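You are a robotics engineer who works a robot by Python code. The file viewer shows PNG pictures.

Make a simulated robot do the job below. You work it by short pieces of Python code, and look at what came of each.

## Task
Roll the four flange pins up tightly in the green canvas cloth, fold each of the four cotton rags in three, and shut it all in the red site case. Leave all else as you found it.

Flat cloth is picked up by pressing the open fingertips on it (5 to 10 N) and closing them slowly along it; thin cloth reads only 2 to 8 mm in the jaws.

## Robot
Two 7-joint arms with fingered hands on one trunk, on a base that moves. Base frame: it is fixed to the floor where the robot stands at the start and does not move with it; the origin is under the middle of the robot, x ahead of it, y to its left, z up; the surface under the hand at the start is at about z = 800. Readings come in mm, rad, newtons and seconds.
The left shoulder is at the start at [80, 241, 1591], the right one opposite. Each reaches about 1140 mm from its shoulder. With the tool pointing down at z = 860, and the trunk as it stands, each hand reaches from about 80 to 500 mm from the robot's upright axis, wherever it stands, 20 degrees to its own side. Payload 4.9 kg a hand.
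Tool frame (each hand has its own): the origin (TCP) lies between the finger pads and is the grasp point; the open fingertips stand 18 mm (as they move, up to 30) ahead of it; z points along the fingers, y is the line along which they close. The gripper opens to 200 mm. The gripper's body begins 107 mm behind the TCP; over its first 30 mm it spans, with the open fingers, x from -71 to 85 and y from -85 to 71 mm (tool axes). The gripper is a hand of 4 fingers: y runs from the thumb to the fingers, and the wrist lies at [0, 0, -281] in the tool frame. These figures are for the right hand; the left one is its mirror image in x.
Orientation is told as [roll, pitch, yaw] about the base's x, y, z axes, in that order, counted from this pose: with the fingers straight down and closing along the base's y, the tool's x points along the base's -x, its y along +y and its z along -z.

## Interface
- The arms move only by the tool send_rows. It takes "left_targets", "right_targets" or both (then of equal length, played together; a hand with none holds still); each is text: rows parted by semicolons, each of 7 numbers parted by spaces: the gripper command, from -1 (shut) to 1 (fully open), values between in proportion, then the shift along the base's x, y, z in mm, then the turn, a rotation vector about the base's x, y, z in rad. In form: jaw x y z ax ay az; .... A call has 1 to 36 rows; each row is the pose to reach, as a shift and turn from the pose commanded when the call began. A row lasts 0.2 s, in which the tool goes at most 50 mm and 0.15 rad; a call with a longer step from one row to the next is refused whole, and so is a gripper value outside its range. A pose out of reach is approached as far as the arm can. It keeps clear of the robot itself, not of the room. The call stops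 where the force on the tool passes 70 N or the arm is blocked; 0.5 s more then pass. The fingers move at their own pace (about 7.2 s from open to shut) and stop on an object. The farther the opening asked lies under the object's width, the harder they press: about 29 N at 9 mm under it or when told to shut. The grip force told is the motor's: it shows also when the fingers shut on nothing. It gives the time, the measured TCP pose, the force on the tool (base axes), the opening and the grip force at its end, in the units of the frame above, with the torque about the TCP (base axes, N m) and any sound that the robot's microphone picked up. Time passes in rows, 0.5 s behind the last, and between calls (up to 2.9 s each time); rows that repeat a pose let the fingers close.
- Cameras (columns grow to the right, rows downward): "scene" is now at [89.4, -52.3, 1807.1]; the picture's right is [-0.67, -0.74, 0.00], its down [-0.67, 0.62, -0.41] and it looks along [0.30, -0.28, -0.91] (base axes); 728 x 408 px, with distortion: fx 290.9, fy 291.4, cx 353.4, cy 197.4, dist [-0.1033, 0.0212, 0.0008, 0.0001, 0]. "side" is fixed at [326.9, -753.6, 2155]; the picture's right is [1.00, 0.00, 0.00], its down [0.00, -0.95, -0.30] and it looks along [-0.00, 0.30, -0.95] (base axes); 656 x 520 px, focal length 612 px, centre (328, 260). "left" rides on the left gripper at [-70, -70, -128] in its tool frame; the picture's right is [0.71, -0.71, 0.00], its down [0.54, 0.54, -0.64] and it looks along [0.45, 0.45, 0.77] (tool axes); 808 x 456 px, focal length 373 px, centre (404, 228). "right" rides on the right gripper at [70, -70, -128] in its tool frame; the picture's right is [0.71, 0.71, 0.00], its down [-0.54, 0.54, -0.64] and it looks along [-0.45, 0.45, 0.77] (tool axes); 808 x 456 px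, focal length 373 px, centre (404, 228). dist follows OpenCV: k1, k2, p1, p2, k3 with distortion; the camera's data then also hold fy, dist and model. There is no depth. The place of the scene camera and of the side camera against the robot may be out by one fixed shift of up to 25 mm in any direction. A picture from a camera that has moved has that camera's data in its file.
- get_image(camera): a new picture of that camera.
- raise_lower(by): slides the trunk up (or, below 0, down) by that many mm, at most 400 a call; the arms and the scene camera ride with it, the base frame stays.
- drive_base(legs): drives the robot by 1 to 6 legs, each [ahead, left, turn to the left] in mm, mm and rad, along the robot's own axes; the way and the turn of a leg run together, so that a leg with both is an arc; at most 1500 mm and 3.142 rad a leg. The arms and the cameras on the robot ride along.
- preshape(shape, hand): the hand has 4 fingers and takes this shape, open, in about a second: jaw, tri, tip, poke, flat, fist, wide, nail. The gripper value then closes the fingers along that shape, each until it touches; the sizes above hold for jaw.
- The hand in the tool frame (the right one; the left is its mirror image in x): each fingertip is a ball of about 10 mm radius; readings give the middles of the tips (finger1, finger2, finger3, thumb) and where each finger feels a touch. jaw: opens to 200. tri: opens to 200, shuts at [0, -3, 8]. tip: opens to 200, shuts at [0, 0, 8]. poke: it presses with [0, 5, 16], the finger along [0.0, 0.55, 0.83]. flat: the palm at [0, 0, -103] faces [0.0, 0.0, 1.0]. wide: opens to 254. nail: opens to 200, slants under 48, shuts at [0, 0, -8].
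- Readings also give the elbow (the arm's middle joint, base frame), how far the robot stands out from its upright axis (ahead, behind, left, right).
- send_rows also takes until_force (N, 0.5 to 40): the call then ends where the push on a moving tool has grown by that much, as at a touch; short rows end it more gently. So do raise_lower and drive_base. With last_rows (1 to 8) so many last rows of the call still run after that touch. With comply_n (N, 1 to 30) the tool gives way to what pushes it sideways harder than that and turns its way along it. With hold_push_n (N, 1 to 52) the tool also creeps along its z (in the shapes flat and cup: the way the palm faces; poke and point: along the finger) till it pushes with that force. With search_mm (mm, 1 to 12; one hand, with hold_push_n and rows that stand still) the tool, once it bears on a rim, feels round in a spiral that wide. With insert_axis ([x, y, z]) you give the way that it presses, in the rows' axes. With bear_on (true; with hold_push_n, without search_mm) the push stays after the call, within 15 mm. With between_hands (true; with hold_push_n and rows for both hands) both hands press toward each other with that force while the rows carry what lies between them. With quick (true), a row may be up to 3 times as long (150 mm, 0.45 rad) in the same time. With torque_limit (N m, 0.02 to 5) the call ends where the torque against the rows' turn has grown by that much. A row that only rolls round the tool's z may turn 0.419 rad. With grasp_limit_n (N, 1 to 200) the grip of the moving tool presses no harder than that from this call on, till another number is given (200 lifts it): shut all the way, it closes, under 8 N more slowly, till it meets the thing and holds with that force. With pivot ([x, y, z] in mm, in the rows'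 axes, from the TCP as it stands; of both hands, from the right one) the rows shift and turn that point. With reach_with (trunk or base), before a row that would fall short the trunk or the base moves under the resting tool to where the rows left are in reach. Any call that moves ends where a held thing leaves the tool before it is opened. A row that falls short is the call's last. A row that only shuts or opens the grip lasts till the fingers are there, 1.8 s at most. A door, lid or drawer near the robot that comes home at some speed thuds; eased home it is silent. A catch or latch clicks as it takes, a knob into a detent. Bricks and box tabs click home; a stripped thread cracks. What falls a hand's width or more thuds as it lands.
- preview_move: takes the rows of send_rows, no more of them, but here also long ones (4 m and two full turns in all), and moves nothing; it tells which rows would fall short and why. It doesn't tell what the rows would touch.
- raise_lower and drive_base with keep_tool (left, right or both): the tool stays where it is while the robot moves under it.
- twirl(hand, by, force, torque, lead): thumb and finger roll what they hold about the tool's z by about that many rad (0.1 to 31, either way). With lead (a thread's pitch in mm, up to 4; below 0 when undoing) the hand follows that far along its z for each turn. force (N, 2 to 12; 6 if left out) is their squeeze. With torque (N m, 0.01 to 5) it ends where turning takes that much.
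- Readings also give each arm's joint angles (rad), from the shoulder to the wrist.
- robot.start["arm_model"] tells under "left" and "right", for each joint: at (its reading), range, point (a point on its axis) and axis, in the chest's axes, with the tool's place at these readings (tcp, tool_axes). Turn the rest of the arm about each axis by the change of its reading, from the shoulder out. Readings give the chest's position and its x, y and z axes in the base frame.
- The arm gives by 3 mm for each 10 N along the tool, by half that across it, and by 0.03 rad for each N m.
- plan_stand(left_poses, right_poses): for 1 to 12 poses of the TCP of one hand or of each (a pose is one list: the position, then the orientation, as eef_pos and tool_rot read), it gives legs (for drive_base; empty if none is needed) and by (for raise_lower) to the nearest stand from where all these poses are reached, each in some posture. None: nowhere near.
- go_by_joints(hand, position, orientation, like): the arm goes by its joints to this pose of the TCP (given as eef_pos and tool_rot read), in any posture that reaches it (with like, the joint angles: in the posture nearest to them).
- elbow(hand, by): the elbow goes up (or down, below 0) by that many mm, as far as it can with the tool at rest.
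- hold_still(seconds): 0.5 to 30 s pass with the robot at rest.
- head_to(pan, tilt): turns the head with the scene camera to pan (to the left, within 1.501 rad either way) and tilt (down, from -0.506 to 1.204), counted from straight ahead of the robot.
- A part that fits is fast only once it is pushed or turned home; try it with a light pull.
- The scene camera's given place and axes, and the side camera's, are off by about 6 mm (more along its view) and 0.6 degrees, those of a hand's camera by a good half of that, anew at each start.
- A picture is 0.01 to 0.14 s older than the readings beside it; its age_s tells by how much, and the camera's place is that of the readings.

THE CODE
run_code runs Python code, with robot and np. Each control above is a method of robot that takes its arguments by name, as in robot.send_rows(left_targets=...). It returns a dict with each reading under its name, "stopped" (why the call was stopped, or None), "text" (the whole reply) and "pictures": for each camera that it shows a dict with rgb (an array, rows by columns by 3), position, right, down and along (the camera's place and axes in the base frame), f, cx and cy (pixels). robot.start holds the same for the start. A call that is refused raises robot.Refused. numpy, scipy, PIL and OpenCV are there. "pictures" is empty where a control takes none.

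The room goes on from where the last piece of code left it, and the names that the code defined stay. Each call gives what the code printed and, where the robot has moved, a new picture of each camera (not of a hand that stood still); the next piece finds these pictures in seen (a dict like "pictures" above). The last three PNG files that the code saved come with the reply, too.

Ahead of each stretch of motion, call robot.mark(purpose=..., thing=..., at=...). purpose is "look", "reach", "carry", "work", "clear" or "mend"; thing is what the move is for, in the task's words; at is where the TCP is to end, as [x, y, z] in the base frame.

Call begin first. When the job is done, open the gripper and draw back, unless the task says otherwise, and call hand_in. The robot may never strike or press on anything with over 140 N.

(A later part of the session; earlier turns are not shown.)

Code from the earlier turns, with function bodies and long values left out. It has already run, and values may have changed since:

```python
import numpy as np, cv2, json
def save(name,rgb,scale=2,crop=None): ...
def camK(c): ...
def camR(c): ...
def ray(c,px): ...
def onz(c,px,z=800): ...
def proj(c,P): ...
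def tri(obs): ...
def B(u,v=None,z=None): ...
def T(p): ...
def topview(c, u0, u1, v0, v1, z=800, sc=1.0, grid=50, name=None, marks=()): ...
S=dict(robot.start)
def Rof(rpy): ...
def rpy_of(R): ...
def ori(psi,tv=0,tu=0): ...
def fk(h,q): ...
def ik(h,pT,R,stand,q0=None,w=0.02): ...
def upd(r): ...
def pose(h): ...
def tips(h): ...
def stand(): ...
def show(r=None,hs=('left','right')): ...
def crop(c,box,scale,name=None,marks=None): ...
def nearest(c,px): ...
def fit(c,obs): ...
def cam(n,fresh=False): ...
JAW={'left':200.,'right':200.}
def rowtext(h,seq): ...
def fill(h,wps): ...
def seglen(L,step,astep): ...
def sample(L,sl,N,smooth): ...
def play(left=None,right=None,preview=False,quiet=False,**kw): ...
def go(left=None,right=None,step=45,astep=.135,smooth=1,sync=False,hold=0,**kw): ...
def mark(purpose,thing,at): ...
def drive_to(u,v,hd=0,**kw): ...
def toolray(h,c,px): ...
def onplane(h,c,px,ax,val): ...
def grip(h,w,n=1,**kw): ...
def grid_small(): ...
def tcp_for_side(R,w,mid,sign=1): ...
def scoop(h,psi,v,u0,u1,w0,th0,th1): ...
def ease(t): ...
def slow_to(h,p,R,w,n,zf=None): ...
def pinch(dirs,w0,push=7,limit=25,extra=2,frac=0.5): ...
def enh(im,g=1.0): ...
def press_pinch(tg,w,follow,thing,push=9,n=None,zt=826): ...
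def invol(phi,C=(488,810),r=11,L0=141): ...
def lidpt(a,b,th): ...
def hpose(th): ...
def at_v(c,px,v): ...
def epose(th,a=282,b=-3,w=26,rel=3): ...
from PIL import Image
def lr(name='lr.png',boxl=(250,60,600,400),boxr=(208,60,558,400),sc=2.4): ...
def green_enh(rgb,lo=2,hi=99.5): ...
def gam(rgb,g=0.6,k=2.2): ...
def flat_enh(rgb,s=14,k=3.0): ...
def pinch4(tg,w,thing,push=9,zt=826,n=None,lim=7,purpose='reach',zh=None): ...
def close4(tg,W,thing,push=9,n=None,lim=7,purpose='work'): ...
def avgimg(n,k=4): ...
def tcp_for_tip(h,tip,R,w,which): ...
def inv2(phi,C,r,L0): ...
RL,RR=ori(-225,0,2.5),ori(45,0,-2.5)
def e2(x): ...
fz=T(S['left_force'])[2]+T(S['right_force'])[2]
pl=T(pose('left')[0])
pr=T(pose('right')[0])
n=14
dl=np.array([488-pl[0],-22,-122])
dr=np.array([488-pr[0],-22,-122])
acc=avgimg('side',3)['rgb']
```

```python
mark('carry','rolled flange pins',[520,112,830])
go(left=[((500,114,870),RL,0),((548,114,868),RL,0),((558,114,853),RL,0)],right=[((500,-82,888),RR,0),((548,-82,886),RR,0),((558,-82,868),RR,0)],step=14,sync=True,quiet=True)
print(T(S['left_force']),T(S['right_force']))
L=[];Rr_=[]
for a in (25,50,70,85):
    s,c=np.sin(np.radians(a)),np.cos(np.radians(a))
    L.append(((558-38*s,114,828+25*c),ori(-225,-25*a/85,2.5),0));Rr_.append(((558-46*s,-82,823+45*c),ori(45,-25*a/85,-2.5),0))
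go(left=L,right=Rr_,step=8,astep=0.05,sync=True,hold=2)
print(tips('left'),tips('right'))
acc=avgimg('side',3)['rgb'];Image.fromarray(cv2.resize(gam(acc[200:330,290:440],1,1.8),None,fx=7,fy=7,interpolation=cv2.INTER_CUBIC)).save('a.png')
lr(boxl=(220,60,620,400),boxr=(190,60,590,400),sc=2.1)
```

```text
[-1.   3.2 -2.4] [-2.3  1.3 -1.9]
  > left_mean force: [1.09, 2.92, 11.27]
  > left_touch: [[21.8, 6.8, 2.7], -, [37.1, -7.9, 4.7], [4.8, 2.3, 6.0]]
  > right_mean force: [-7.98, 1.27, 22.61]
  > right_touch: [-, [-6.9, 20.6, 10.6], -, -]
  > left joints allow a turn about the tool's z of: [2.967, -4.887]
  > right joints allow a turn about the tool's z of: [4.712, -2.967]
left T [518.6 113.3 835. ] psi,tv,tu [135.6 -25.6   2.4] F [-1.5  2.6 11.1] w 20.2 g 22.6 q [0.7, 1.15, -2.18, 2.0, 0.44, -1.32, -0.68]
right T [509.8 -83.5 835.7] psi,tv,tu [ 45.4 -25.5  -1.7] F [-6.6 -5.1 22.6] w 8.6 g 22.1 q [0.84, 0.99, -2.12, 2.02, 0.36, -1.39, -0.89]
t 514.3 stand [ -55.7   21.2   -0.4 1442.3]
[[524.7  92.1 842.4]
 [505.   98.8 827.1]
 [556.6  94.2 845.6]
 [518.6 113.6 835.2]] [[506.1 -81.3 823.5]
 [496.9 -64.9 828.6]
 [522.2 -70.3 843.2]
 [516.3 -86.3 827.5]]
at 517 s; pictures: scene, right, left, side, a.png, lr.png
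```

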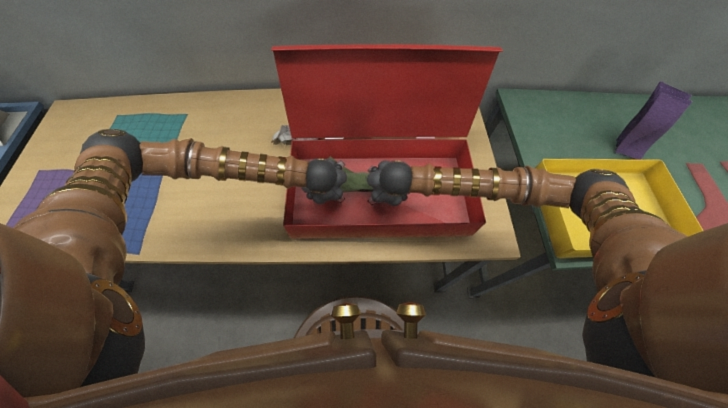

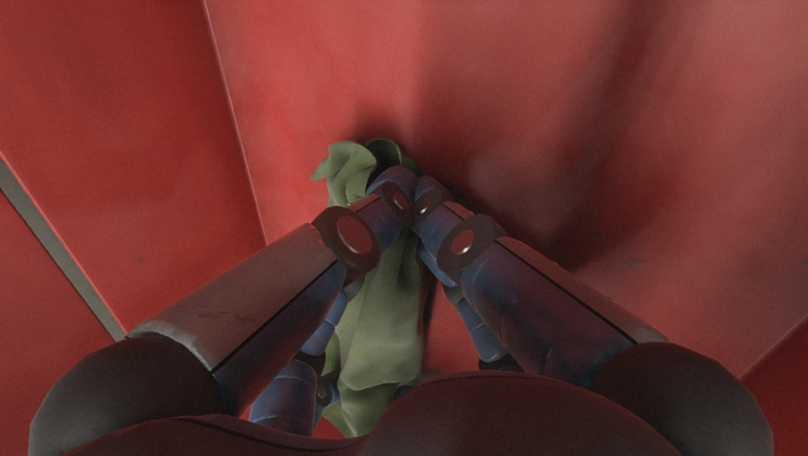

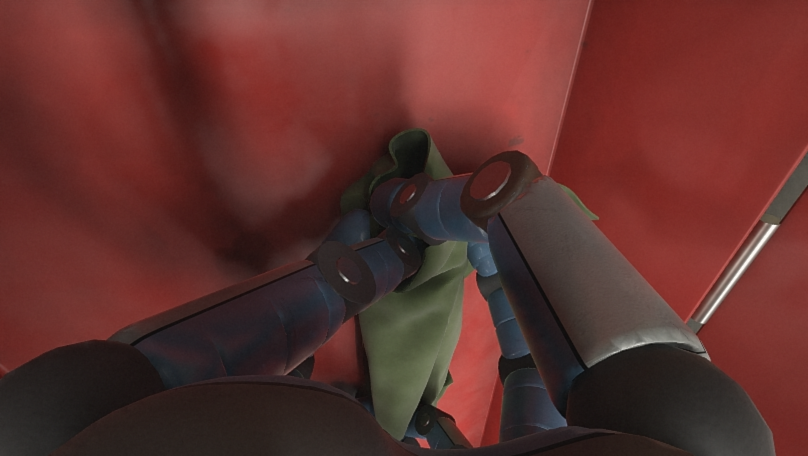

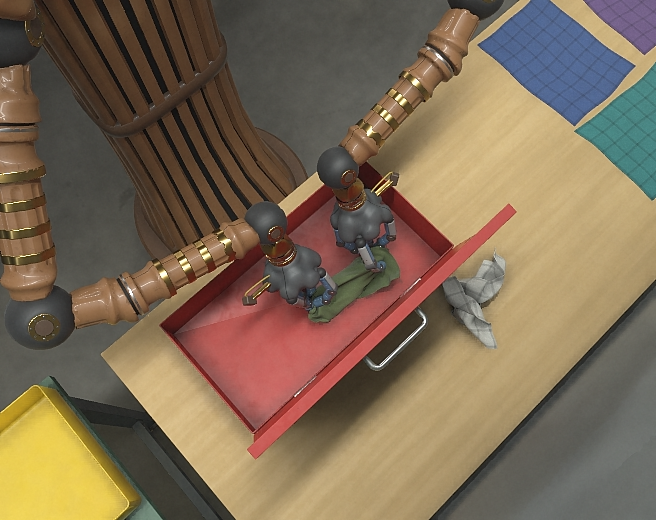

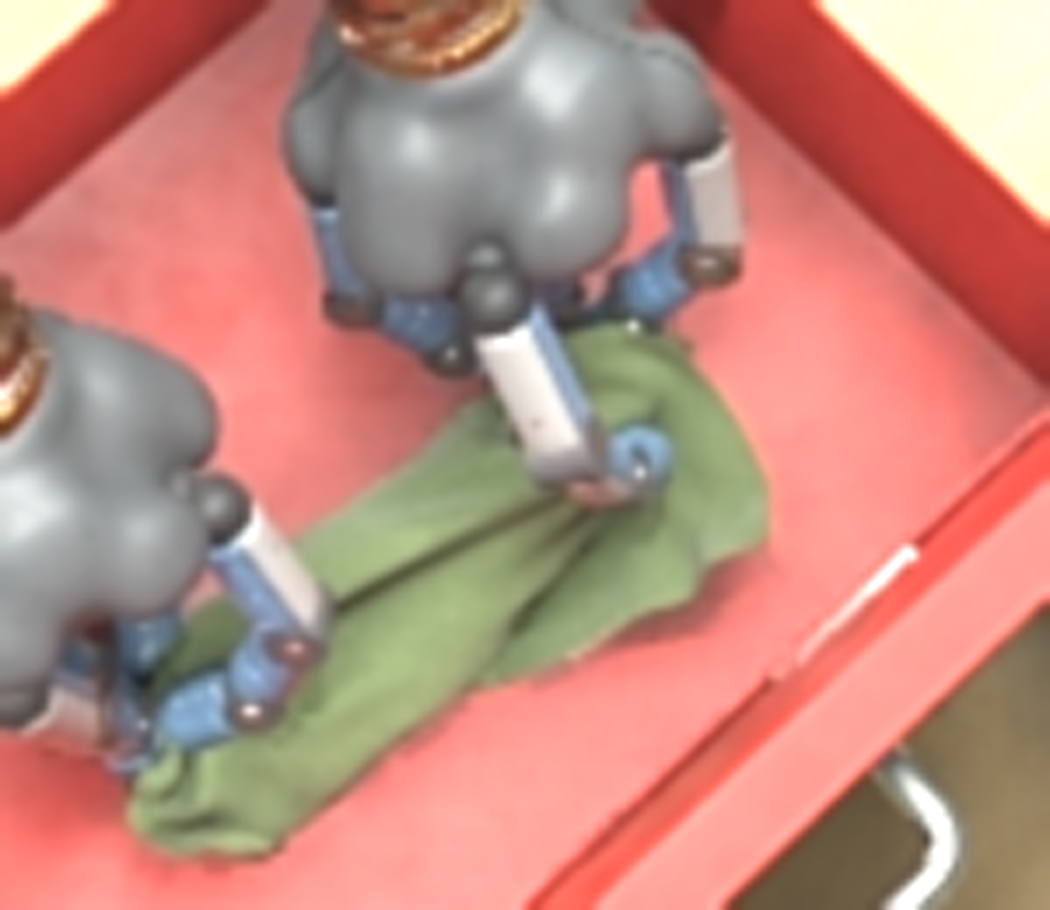

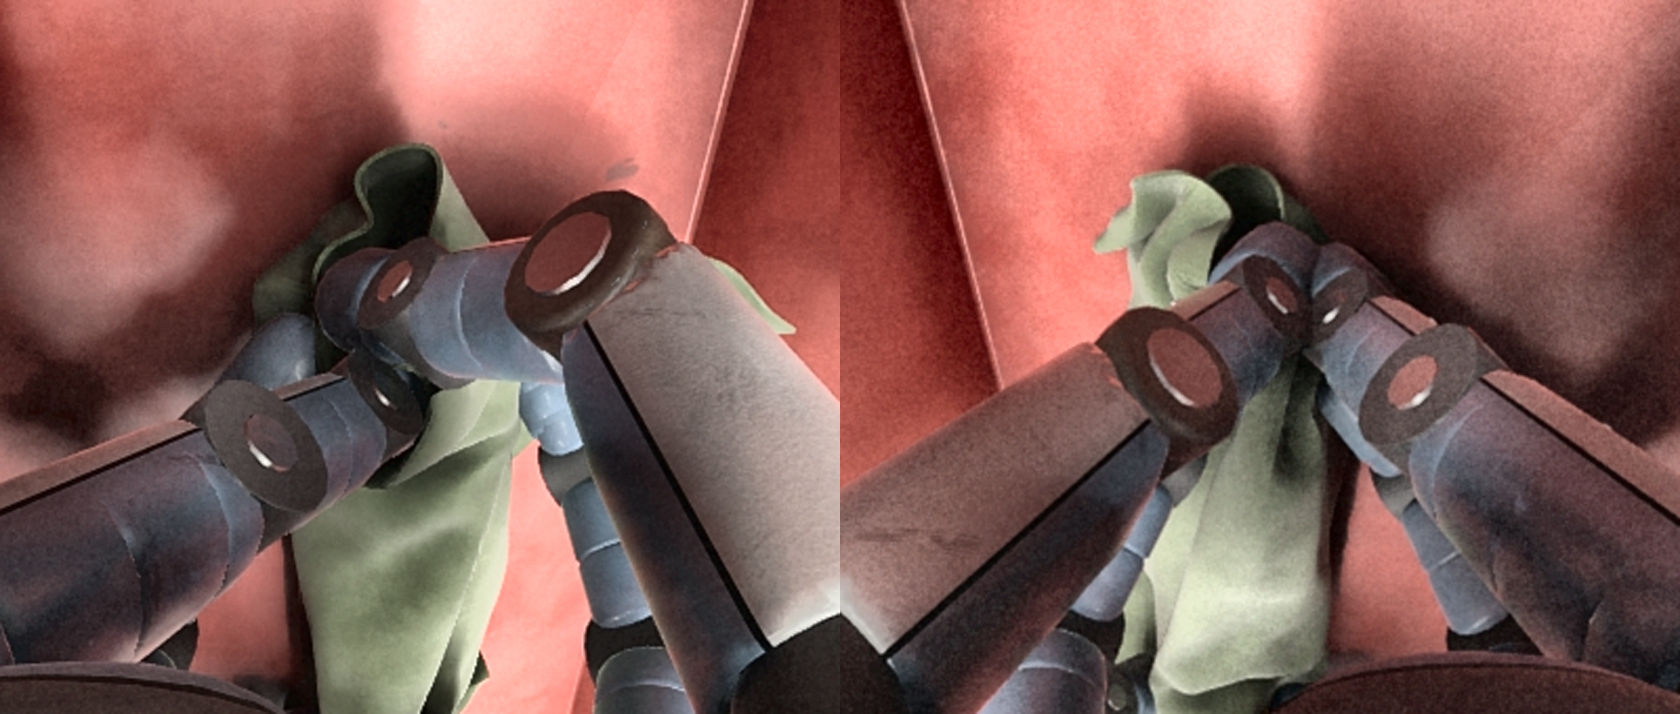

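```python
print(pose('left'),pose('right'),JAW)
```

```text
(array([ 437.6, -300.5,  835. ]), array([[-0.1, -0.9,  0.3],
       [-1. , -0. , -0.3],
       [ 0.3, -0.3, -0.9]])) (array([ 288.1, -428.8,  835.7]), array([[-1. ,  0.1,  0.3],
       [-0. ,  0.9, -0.3],
       [-0.3, -0.3, -0.9]])) {'left': np.int64(0), 'right': np.int64(0)}
at 517 s; pictures: none, as the robot has not moved
```

```python
c=avgimg('side');topview(c,250,1000,-420,450,z=820,sc=1.3,name='side_top.png')
c2=avgimg('scene');Image.fromarray(cv2.resize(c2['rgb'],None,fx=2,fy=2,interpolation=cv2.INTER_CUBIC)).save('scene.png')
a=cam('left',True)['rgb'];b=cam('right',True)['rgb']
Image.fromarray(np.hstack([enh(a.copy()),enh(b.copy())])).save('hands.png')
print(tips('left'),tips('right'));show()
```

```text
[[524.7  92.1 842.4]
 [505.   98.8 827.1]
 [556.6  94.2 845.6]
 [518.6 113.6 835.2]] [[506.1 -81.3 823.5]
 [496.9 -64.9 828.6]
 [522.2 -70.3 843.2]
 [516.3 -86.3 827.5]]
left T [518.6 113.3 835. ] psi,tv,tu [135.6 -25.6   2.4] F [-1.5  2.6 11.1] w 20.2 g 22.6 q [0.7, 1.15, -2.18, 2.0, 0.44, -1.32, -0.68]
right T [509.8 -83.5 835.7] psi,tv,tu [ 45.4 -25.5  -1.7] F [-6.6 -5.1 22.6] w 8.6 g 22.1 q [0.84, 0.99, -2.12, 2.02, 0.36, -1.39, -0.89]
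t 514.3 stand [ -55.7   21.2   -0.4 1442.3]
at 526 s; pictures: side_top.png, scene.png, hands.png
```

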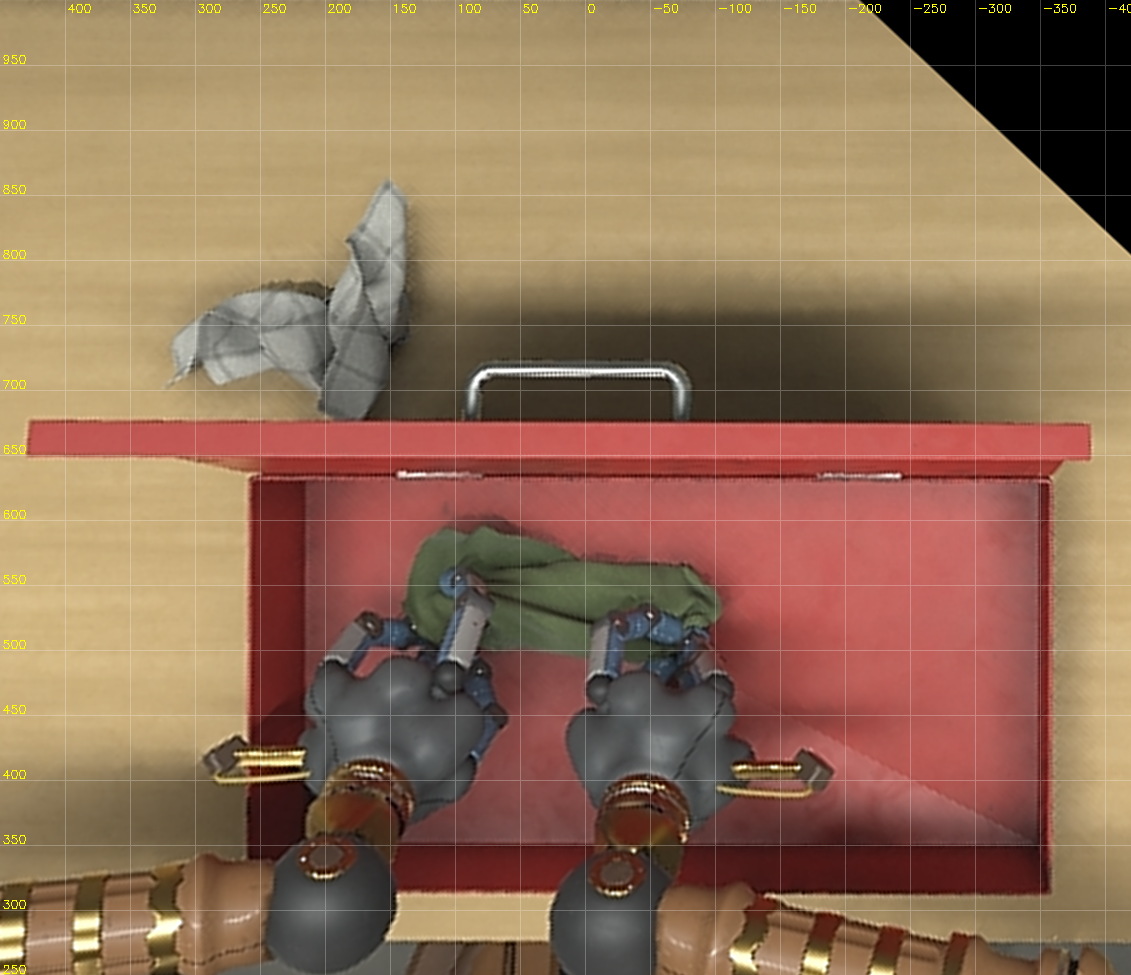

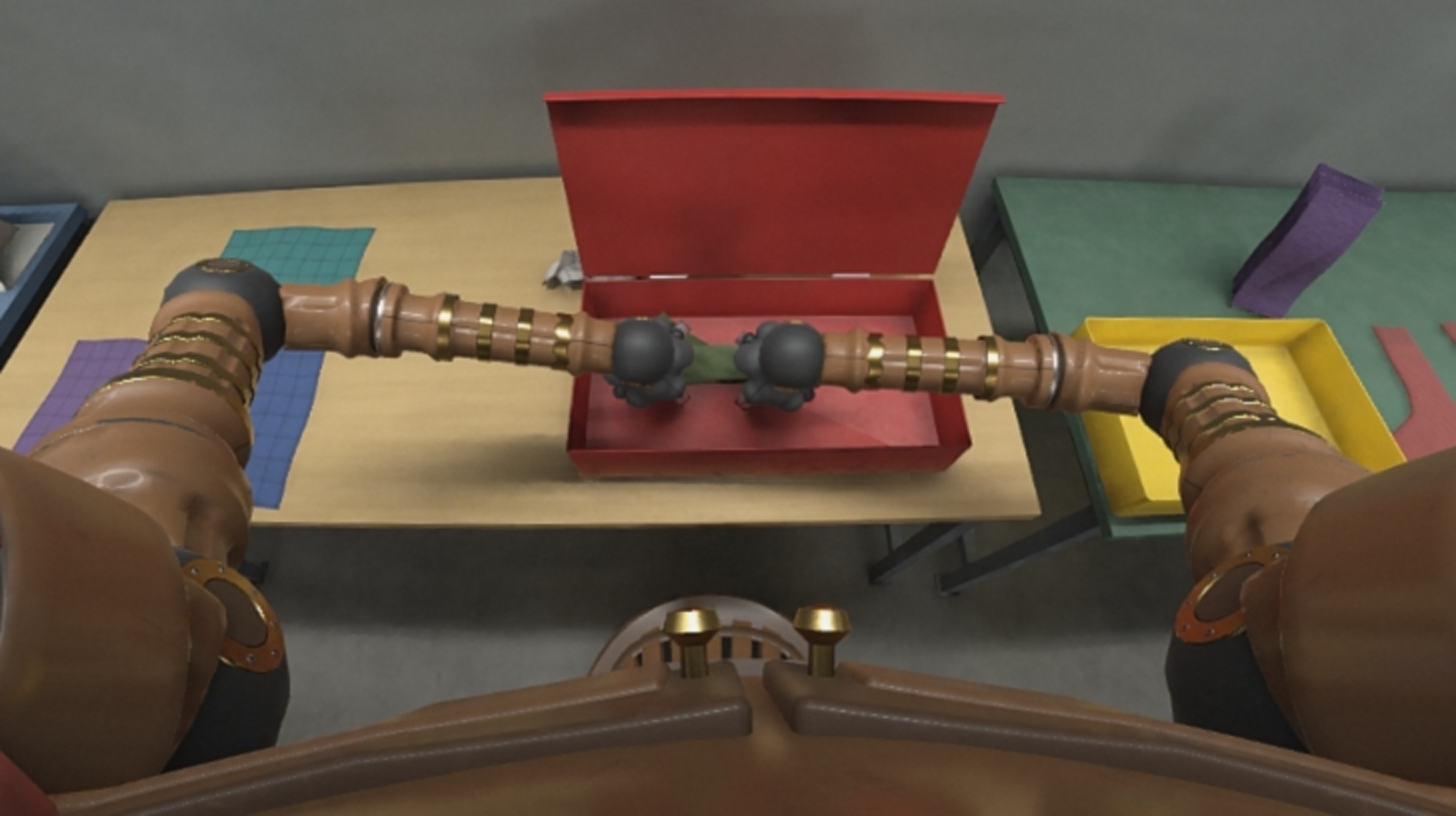

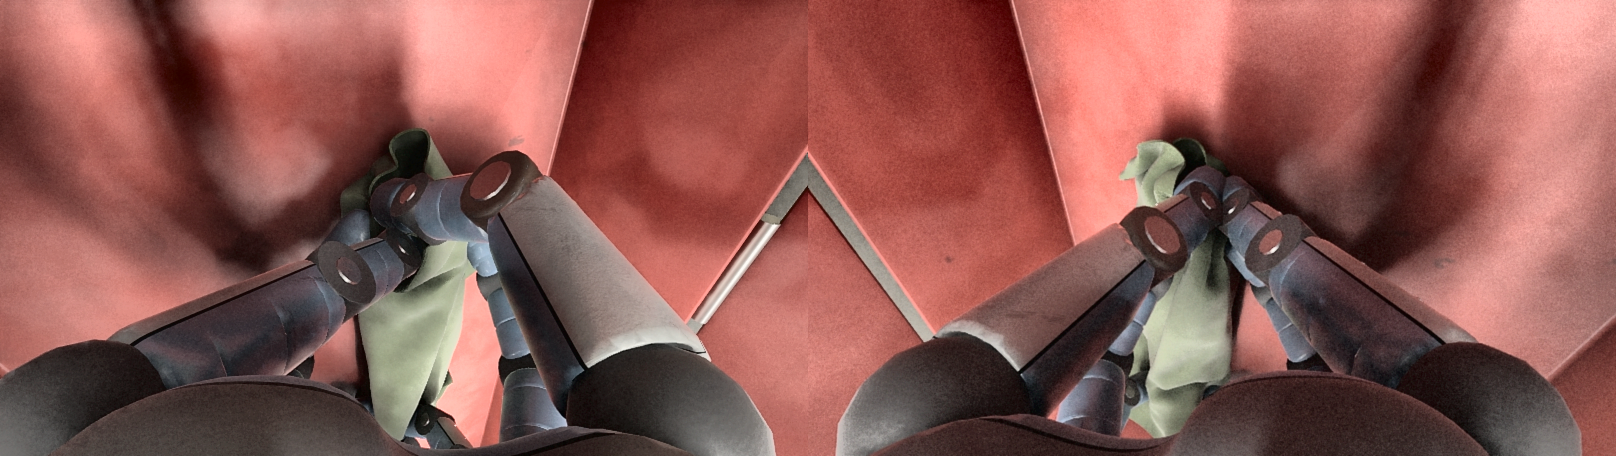

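```python
pl,Rl=pose('left');pr,Rr=pose('right');pl=T(pl);pr=T(pr)
mark('clear','canvas roll',[495,-90,900])
L=[];Rr_=[]
for i in range(14):
    s=(i+1)/14
    L.append((pl+np.array([0,3*s,1+12*s]),Rl,min(90,24+6*(i+1))))
    Rr_.append((pr+np.array([0,-3*s,3+12*s]),Rr,min(70,10+6*(i+1))))
r=play(left=L,right=Rr_)
print(tips('left'),tips('right'))
lr('lr.png')
```

```text
> left_touch: [-, [-5.9, 56.9, 20.6], -, -]
  > left joints allow a turn about the tool's z of: [2.967, -4.887]
  > right joints allow a turn about the tool's z of: [4.887, -2.967]
left T [519.7 115.7 842.4] psi,tv,tu [134.9 -24.9   2.6] F [-3.7  0.6  0.6] w 89.5 g 0.1 q [0.7, 1.16, -2.17, 2.02, 0.46, -1.34, -0.69]
right T [512.7 -85.8 841.2] psi,tv,tu [ 45.2 -25.3  -2.5] F [ 0.6  1.6 -1.3] w 69.7 g 0.3 q [0.83, 1.0, -2.11, 2.04, 0.37, -1.41, -0.89]
t 531.4 stand [ -55.6   21.3   -0.4 1442.1]
[[487.7 155.7 820.8]
 [487.2  76.1 815.6]
 [557.1  77.8 849.9]
 [557.9 153.  853.2]] [[ 487.4 -117.9  822.4]
 [ 487.5  -54.5  819.4]
 [ 544.7  -53.5  846. ]
 [ 544.9 -117.6  849.2]]
at 531 s; pictures: scene, right, left, side, lr.png
```

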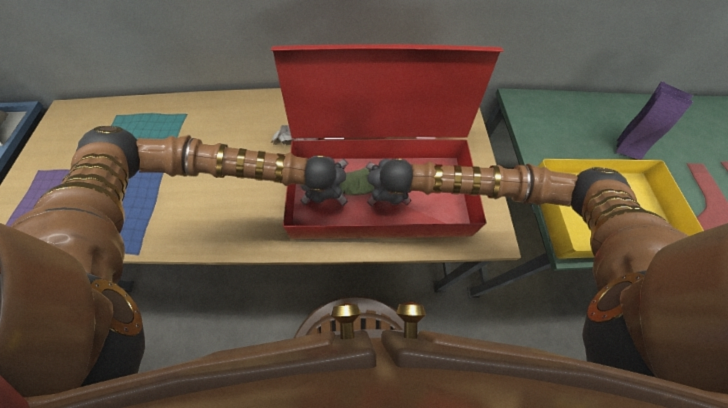

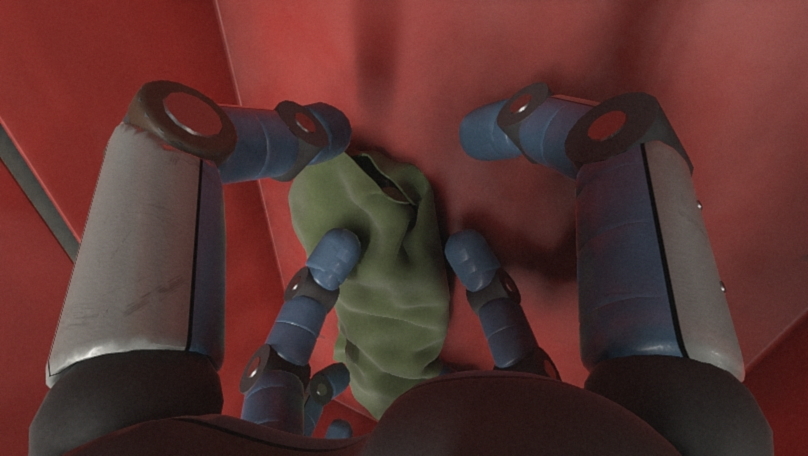

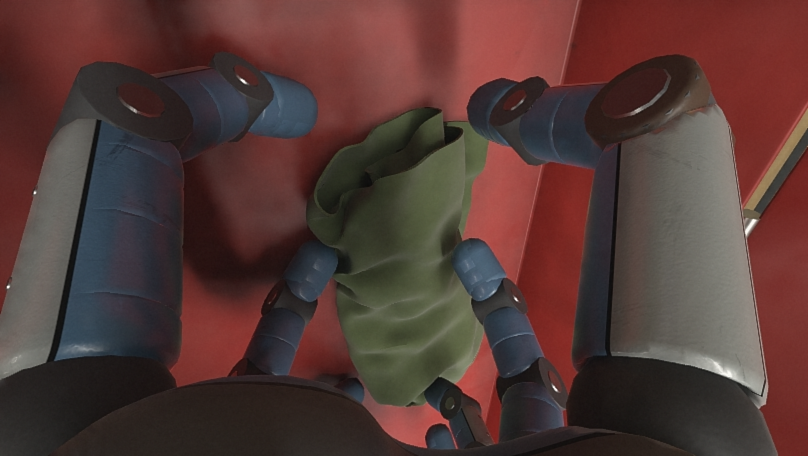

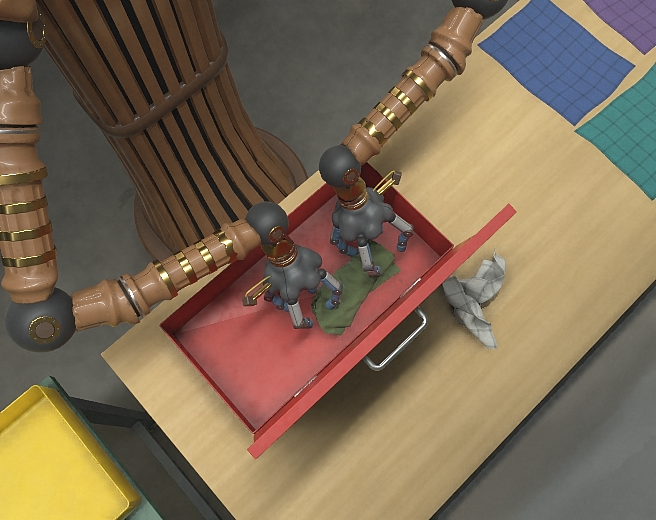

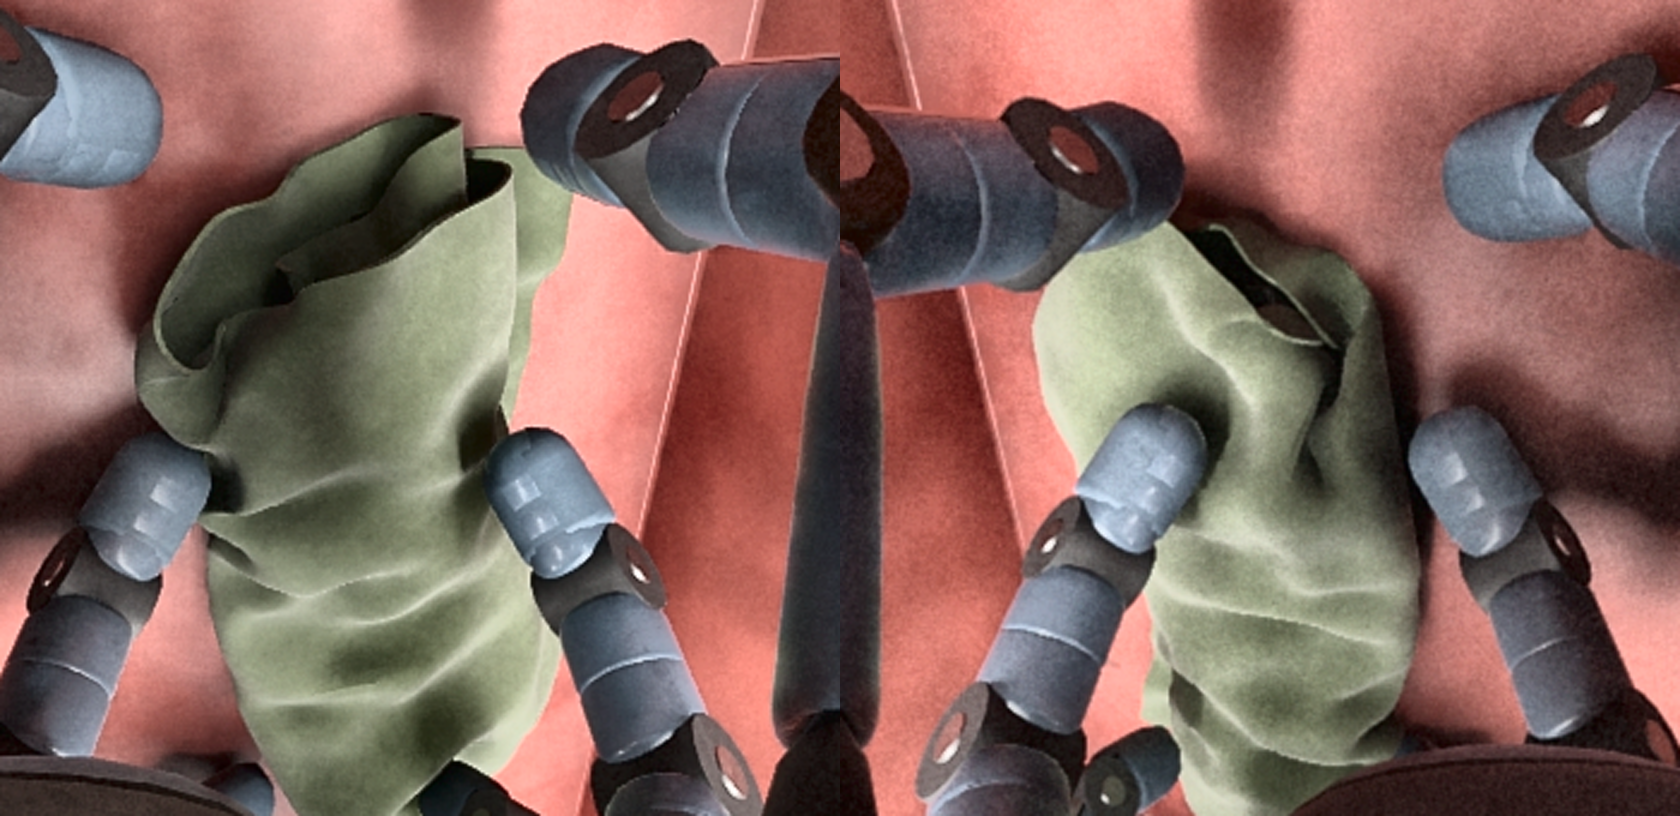

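```python
mark('clear','canvas roll',[485,-105,910])
r=go(left=[((517,118,870),ori(-225,-25,2.5),90),((490,125,915),ori(-225,-20,2.5),90)],right=[((510,-88,870),ori(45,-25,-2.5),76),((485,-105,915),ori(45,-20,-2.5),90)],step=22)
c=avgimg('side',6);topview(c,400,680,-200,240,z=825,sc=3,name='side_top.png')
lr('lr.png',boxl=(280,130,620,450),boxr=(200,130,540,450),sc=2.5)
c2=avgimg('scene');Image.fromarray(cv2.resize(enh(c2['rgb'][130:240,280:480].copy()),None,fx=6,fy=6,interpolation=cv2.INTER_CUBIC)).save('scene.png')
```

```text
> left joints allow a turn about the tool's z of: [2.967, -4.887]
  > right joints allow a turn about the tool's z of: [4.887, -2.967]
left T [491.  124.8 914.9] psi,tv,tu [135.  -20.1   2.4] F [-2.3 -0.  -0.3] w 88.8 g 0.0 q [0.74, 1.26, -2.08, 2.19, 0.65, -1.43, -0.71]
right T [ 485.  -104.5  915.1] psi,tv,tu [ 45.  -20.   -2.3] F [ 0.7  1.4 -1.7] w 88.6 g 0.0 q [0.88, 1.08, -2.01, 2.21, 0.57, -1.54, -0.92]
t 533.6 stand [ -55.6   21.3   -0.4 1440.7]
at 534 s; pictures: scene, right, left, side, side_top.png, lr.png, scene.png
```

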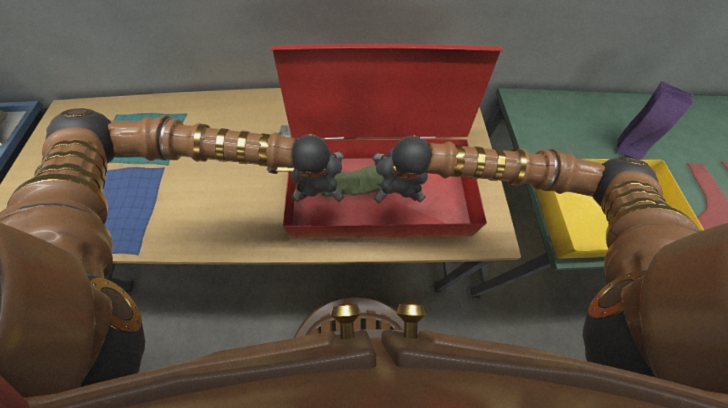

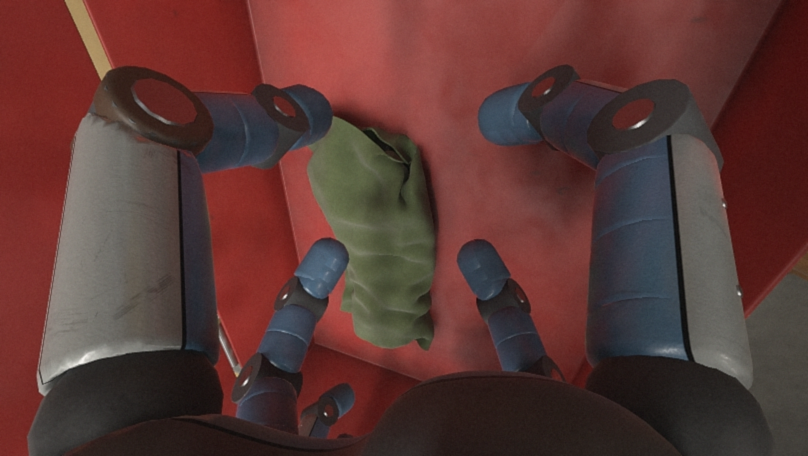

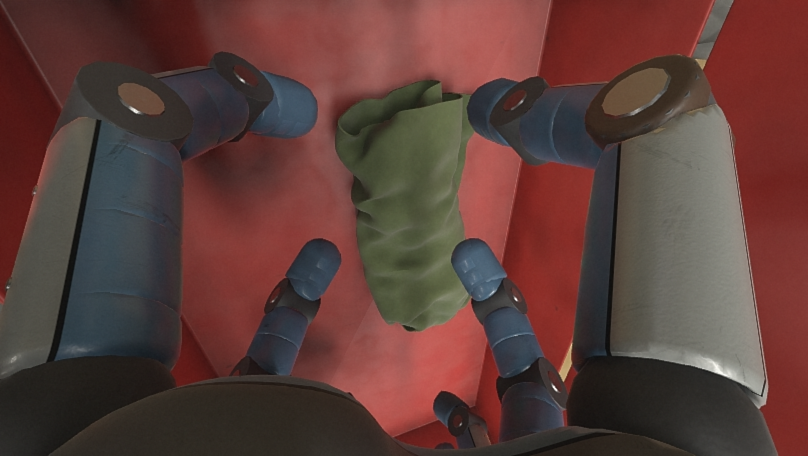

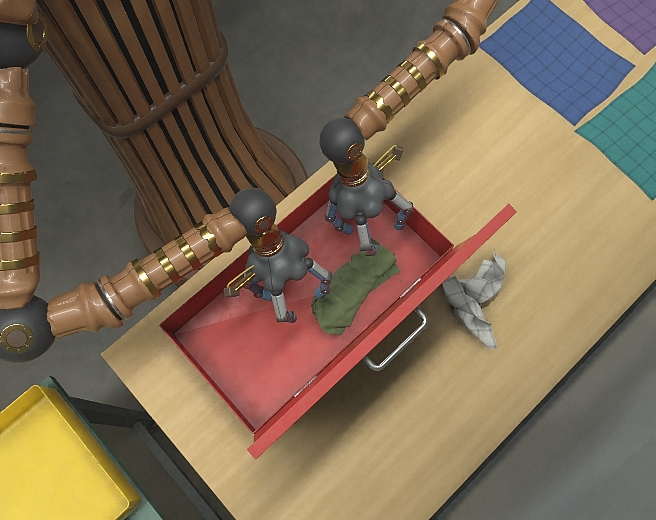

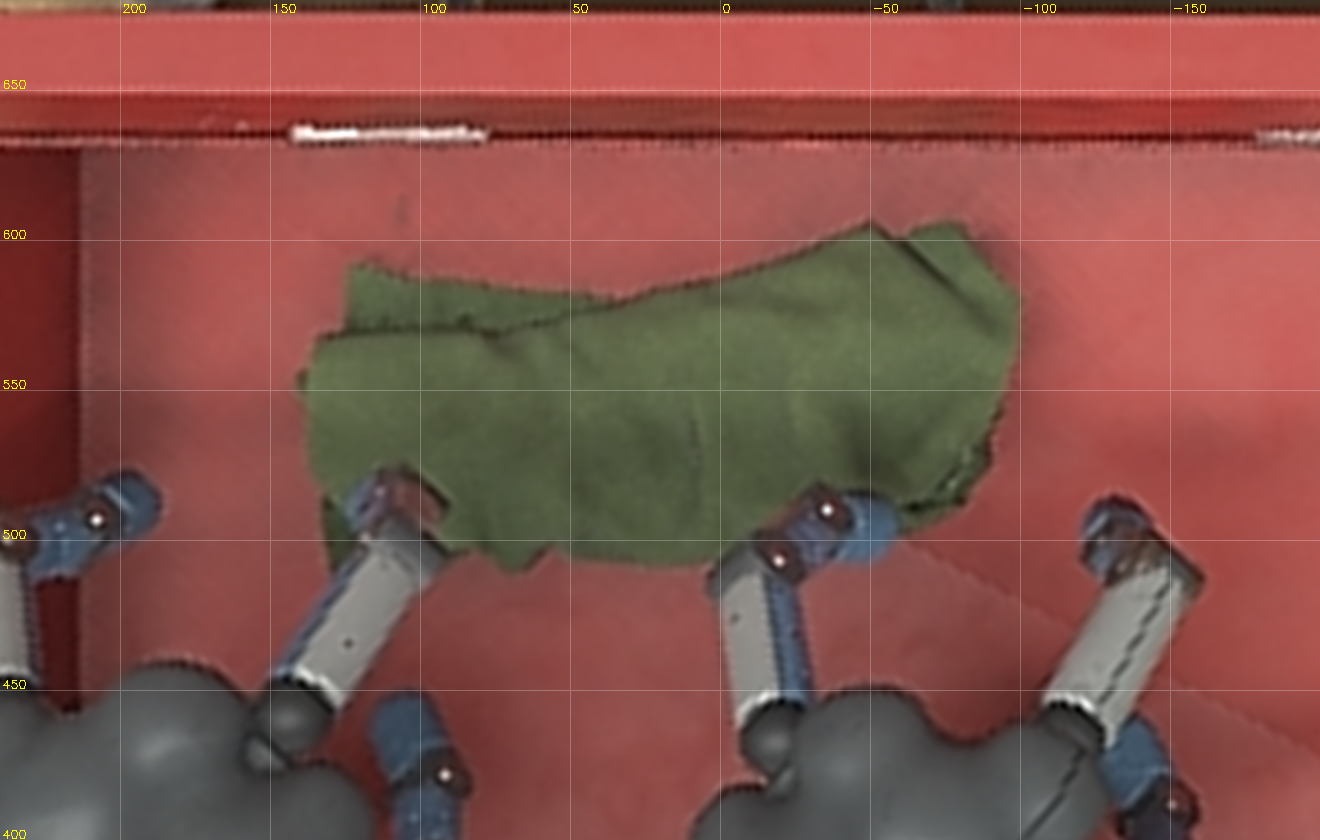

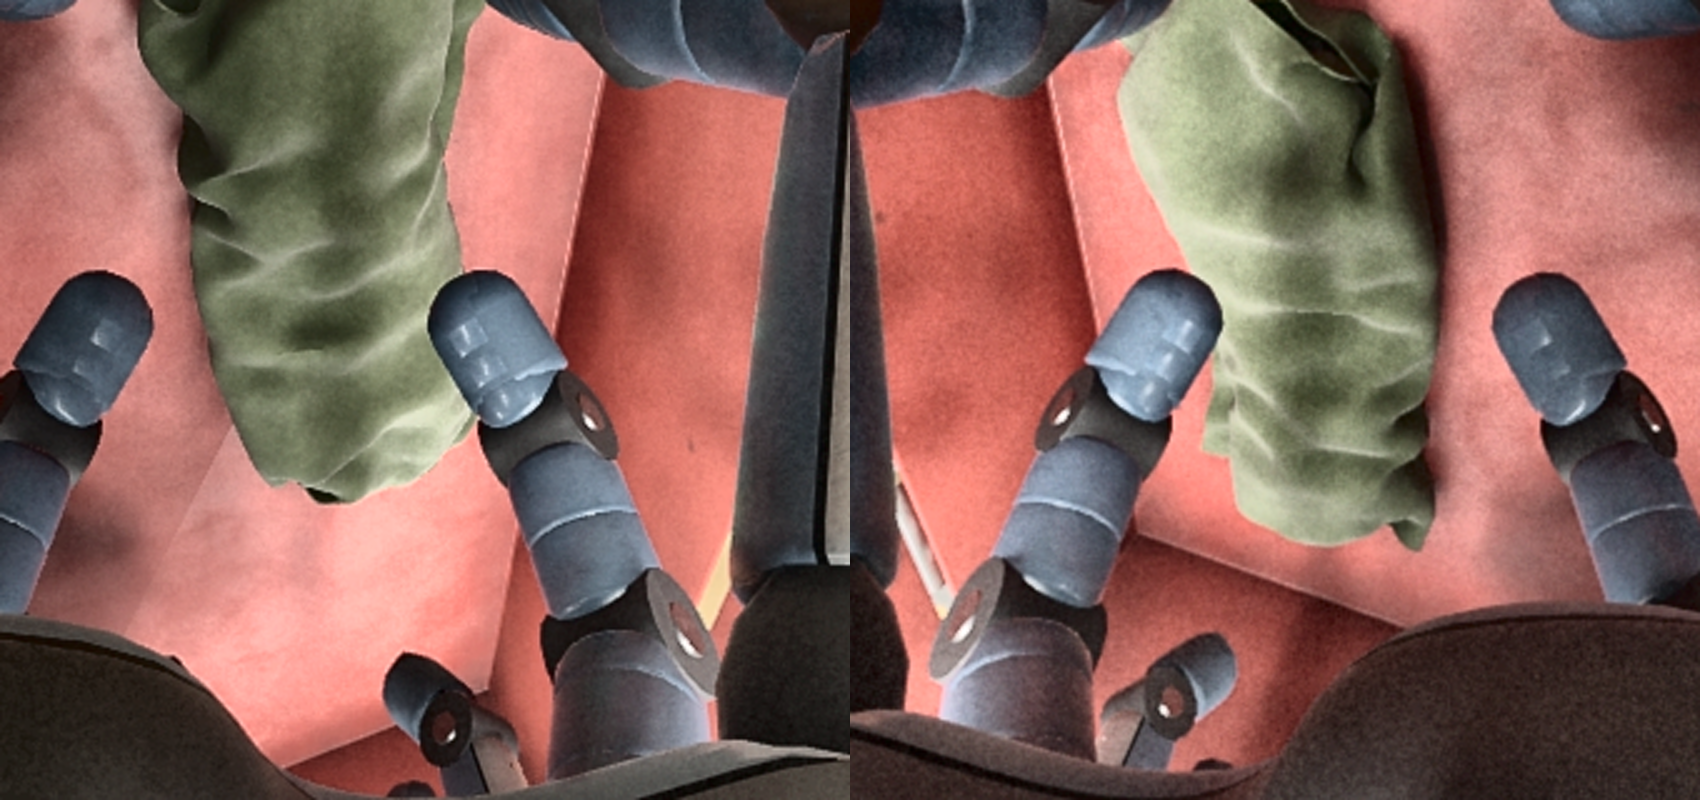

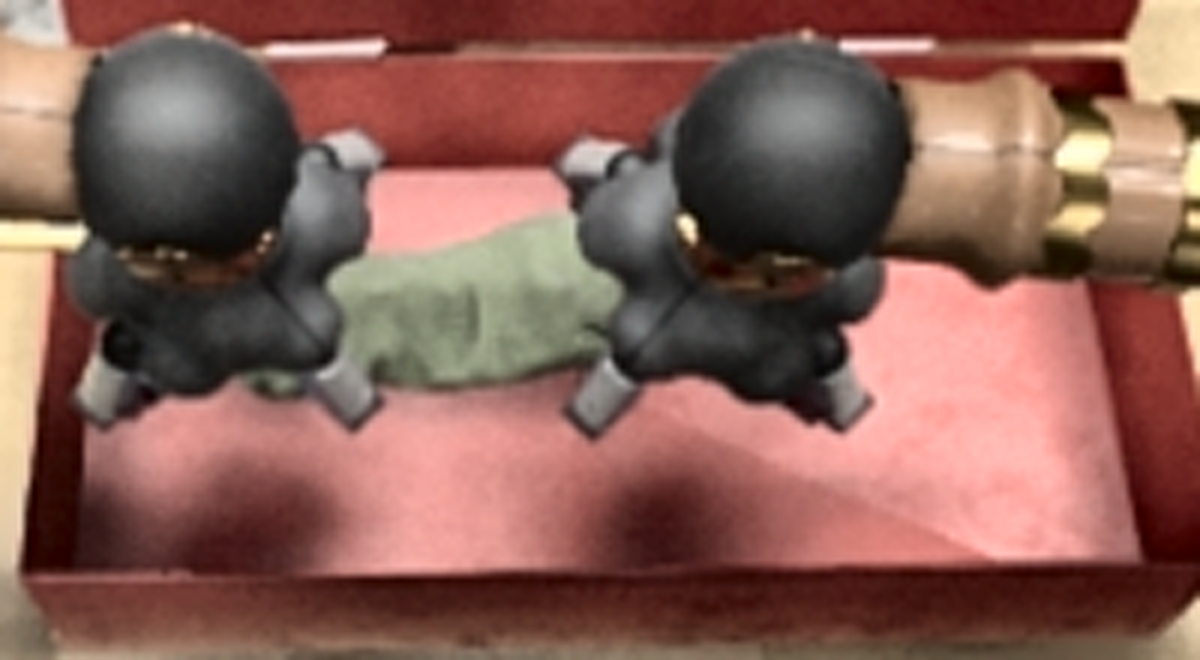

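```python
CL=avgimg('left',5);CR=avgimg('right',5);CS=avgimg('side',6);CH=avgimg('scene',6)
def sweep(cs,u0,u1,v0,v1,zs,sc=1.5,sig=6):
    sco=[]
    for z in zs:
        g=[]
        for c in cs:
            x=topview(c,u0,u1,v0,v1,z=z,sc=sc,grid=0).astype(np.float32)[...,1]
            x=cv2.GaussianBlur(np.log(x+5),(0,0),1.2*sc);x=x-cv2.GaussianBlur(x,(0,0),5*sc)
            g.append(x)
        s=0
        for i in range(len(g)):
            for j in range(i):
                G=lambda a:cv2.GaussianBlur(a,(0,0),sig*sc)
                s=s+G(g[i]*g[j])/np.sqrt(G(g[i]**2)*G(g[j]**2)+1e-9)
        sco.append(s)
    sco=np.array(sco);return np.array(zs)[sco.argmax(0)],sco.max(0)
zs=np.arange(800,856,2.)
Z,Q=sweep([CL,CR,CS],470,620,-120,160,zs)
np.set_printoptions(linewidth=200)
vs=list(range(130,-100,-20));print('    ',vs)
for u in range(600,480,-10):
    print(u,[f"{Z[int((620-u)*1.5),int((160-v)*1.5)]-800:.0f}({Q[int((620-u)*1.5),int((160-v)*1.5)]:.1f})" for v in vs])
ims=[enh(topview(c,470,630,-130,170,z=820,sc=3,grid=25)) for c in (CL,CR,CS)]
Image.fromarray(np.vstack(ims)).save('tv.png')
```

```text
[130, 110, 90, 70, 50, 30, 10, -10, -30, -50, -70, -90]
600 ['40(0.3)', '24(0.1)', '54(0.9)', '10(0.8)', '4(0.9)', '42(0.8)', '54(0.4)', '34(0.5)', '26(0.9)', '20(0.7)', '34(0.5)', '18(1.0)']
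590 ['28(0.2)', '0(0.6)', '54(0.4)', '0(0.9)', '0(0.8)', '16(1.3)', '26(0.9)', '24(0.5)', '26(1.1)', '48(0.6)', '28(0.8)', '40(0.5)']
580 ['32(1.2)', '0(1.1)', '28(0.7)', '0(0.8)', '18(0.9)', '14(2.0)', '54(0.8)', '32(0.5)', '44(1.3)', '48(1.1)', '28(0.7)', '0(0.9)']
570 ['32(1.6)', '32(0.8)', '32(0.5)', '0(0.7)', '18(1.1)', '14(1.9)', '48(1.3)', '12(0.8)', '46(1.4)', '48(1.3)', '38(0.7)', '14(0.8)']
560 ['30(1.7)', '32(1.5)', '22(1.2)', '0(0.9)', '16(1.2)', '20(1.6)', '2(1.5)', '12(0.8)', '44(1.7)', '0(1.5)', '6(0.8)', '22(2.0)']
550 ['30(2.1)', '30(1.7)', '24(1.1)', '36(1.1)', '14(1.5)', '20(1.1)', '36(0.6)', '24(0.6)', '44(2.4)', '26(1.6)', '42(0.8)', '24(1.5)']
540 ['30(1.8)', '22(0.4)', '26(1.7)', '14(0.8)', '36(1.2)', '18(1.7)', '36(1.5)', '24(1.1)', '44(1.9)', '28(1.8)', '0(0.8)', '26(1.2)']
530 ['30(1.3)', '20(0.6)', '8(0.7)', '42(0.7)', '36(1.0)', '16(1.8)', '32(1.7)', '20(0.9)', '46(0.5)', '40(1.2)', '30(0.6)', '26(1.3)']
520 ['28(1.1)', '0(0.6)', '4(0.8)', '22(0.8)', '36(1.1)', '16(1.3)', '30(1.5)', '12(0.7)', '0(0.6)', '34(0.3)', '0(0.1)', '24(0.6)']
510 ['26(1.3)', '6(0.5)', '54(0.3)', '22(1.0)', '40(1.2)', '12(0.6)', '30(1.3)', '10(1.4)', '50(0.4)', '52(0.5)', '10(0.4)', '22(0.6)']
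500 ['54(0.4)', '8(0.5)', '54(1.0)', '24(0.9)', '42(0.9)', '14(0.2)', '28(1.4)', '14(0.2)', '24(0.5)', '52(0.8)', '54(0.2)', '44(0.4)']
490 ['44(0.4)', '16(0.4)', '28(0.8)', '50(0.5)', '6(0.7)', '18(0.2)', '30(1.0)', '48(-0.2)', '24(0.6)', '16(0.4)', '26(0.8)', '24(0.6)']
at 534 s; pictures: tv.png
```

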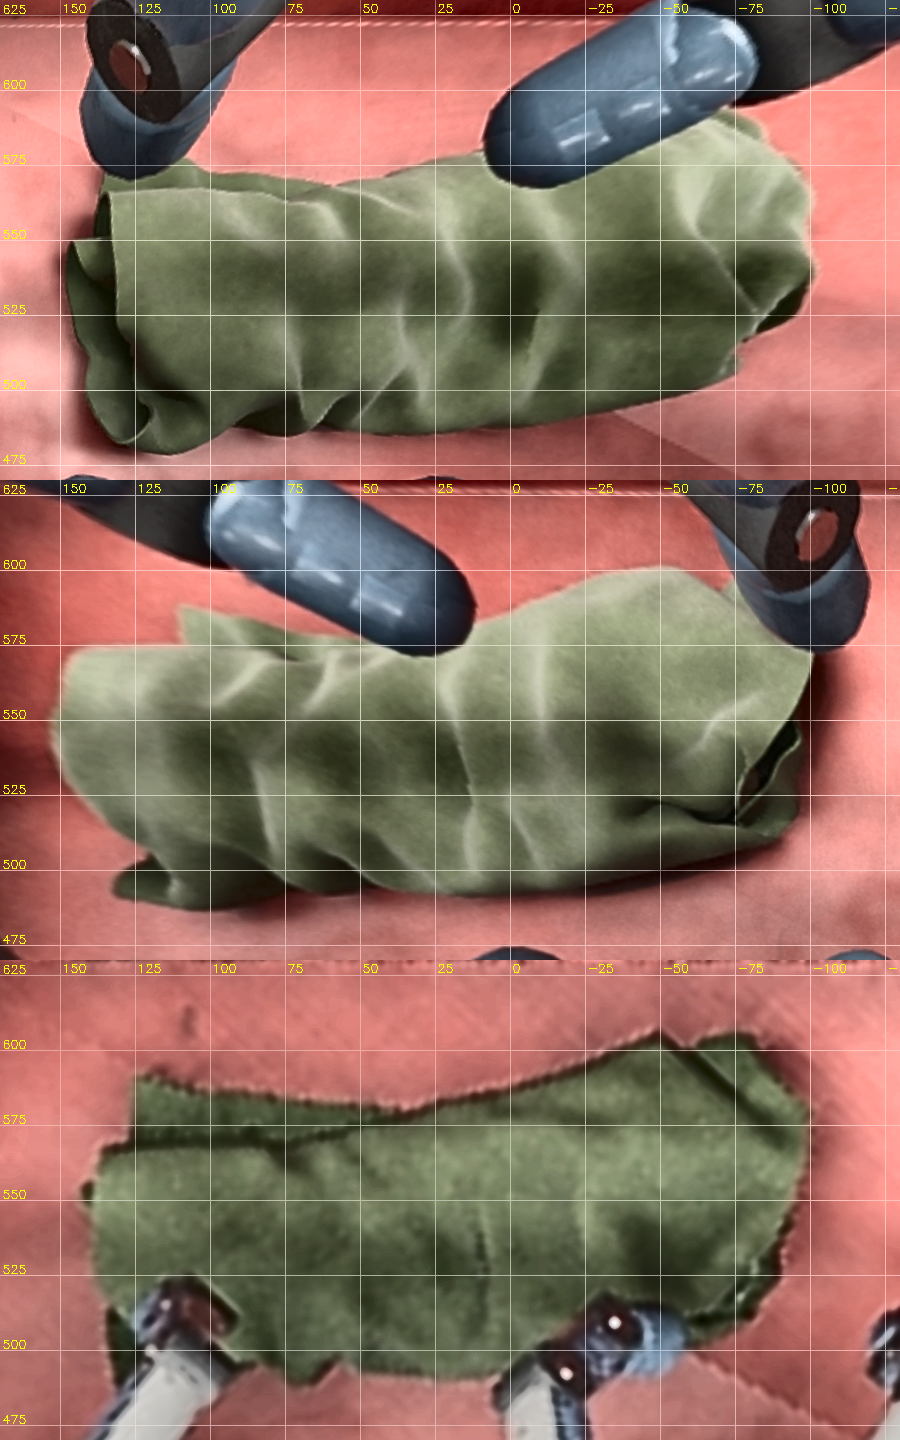

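```python
RA=ori(45,3,0)
mark('reach','canvas roll',[508,50,850])
Lw=[((480,128,980),ori(-228,-14,2),120),((450,330,1020),ori(-270,0,0),200)]
Rw=[((490,-95,920),ori(45,-14,-1),110),((508,50,885),RA,150)]
go(left=Lw,right=Rw,sync=True,preview=True)
r=go(left=Lw,right=Rw,sync=True,step=32,quiet=True)
r=go(right=[((508,50,850),RA,150)],step=12)
print(tips('right'))
CR=avgimg('right',3);Image.fromarray(cv2.resize(enh(CR['rgb'].copy()),None,fx=1.8,fy=1.8,interpolation=cv2.INTER_CUBIC)).save('r.png')
```

```text
every row is in reach
left fingertips at the last pose, as now bent (base frame): [[588.0, -65.0, 1012.0], [510.0, -63.0, 1011.0], [508.0, -140.0, 1012.0], [585.0, -142.0, 1012.0]]
right fingertips at the last pose, as now bent (base frame): [[330.0, -334.0, 879.0], [386.0, -282.0, 879.0], [438.0, -337.0, 874.0], [382.0, -390.0, 875.0]]
  > right joints allow a turn about the tool's z of: [4.712, -2.094]
right T [507.6  50.3 849.3] psi,tv,tu [44.9  3.  -0.2] F [-1.  -0.  -0.8] w 147.6 g 0.1 q [0.42, 0.96, -1.7, 1.66, 1.0, -1.53, -1.06]
t 538.2 stand [ -55.6   21.3   -0.4 1440.6]
[[448.4  -8.5 844.9]
 [446.9 110.6 843.5]
 [567.  110.3 837.6]
 [567.4  -8.8 838. ]]
at 538 s; pictures: scene, right, left, side, r.png
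```

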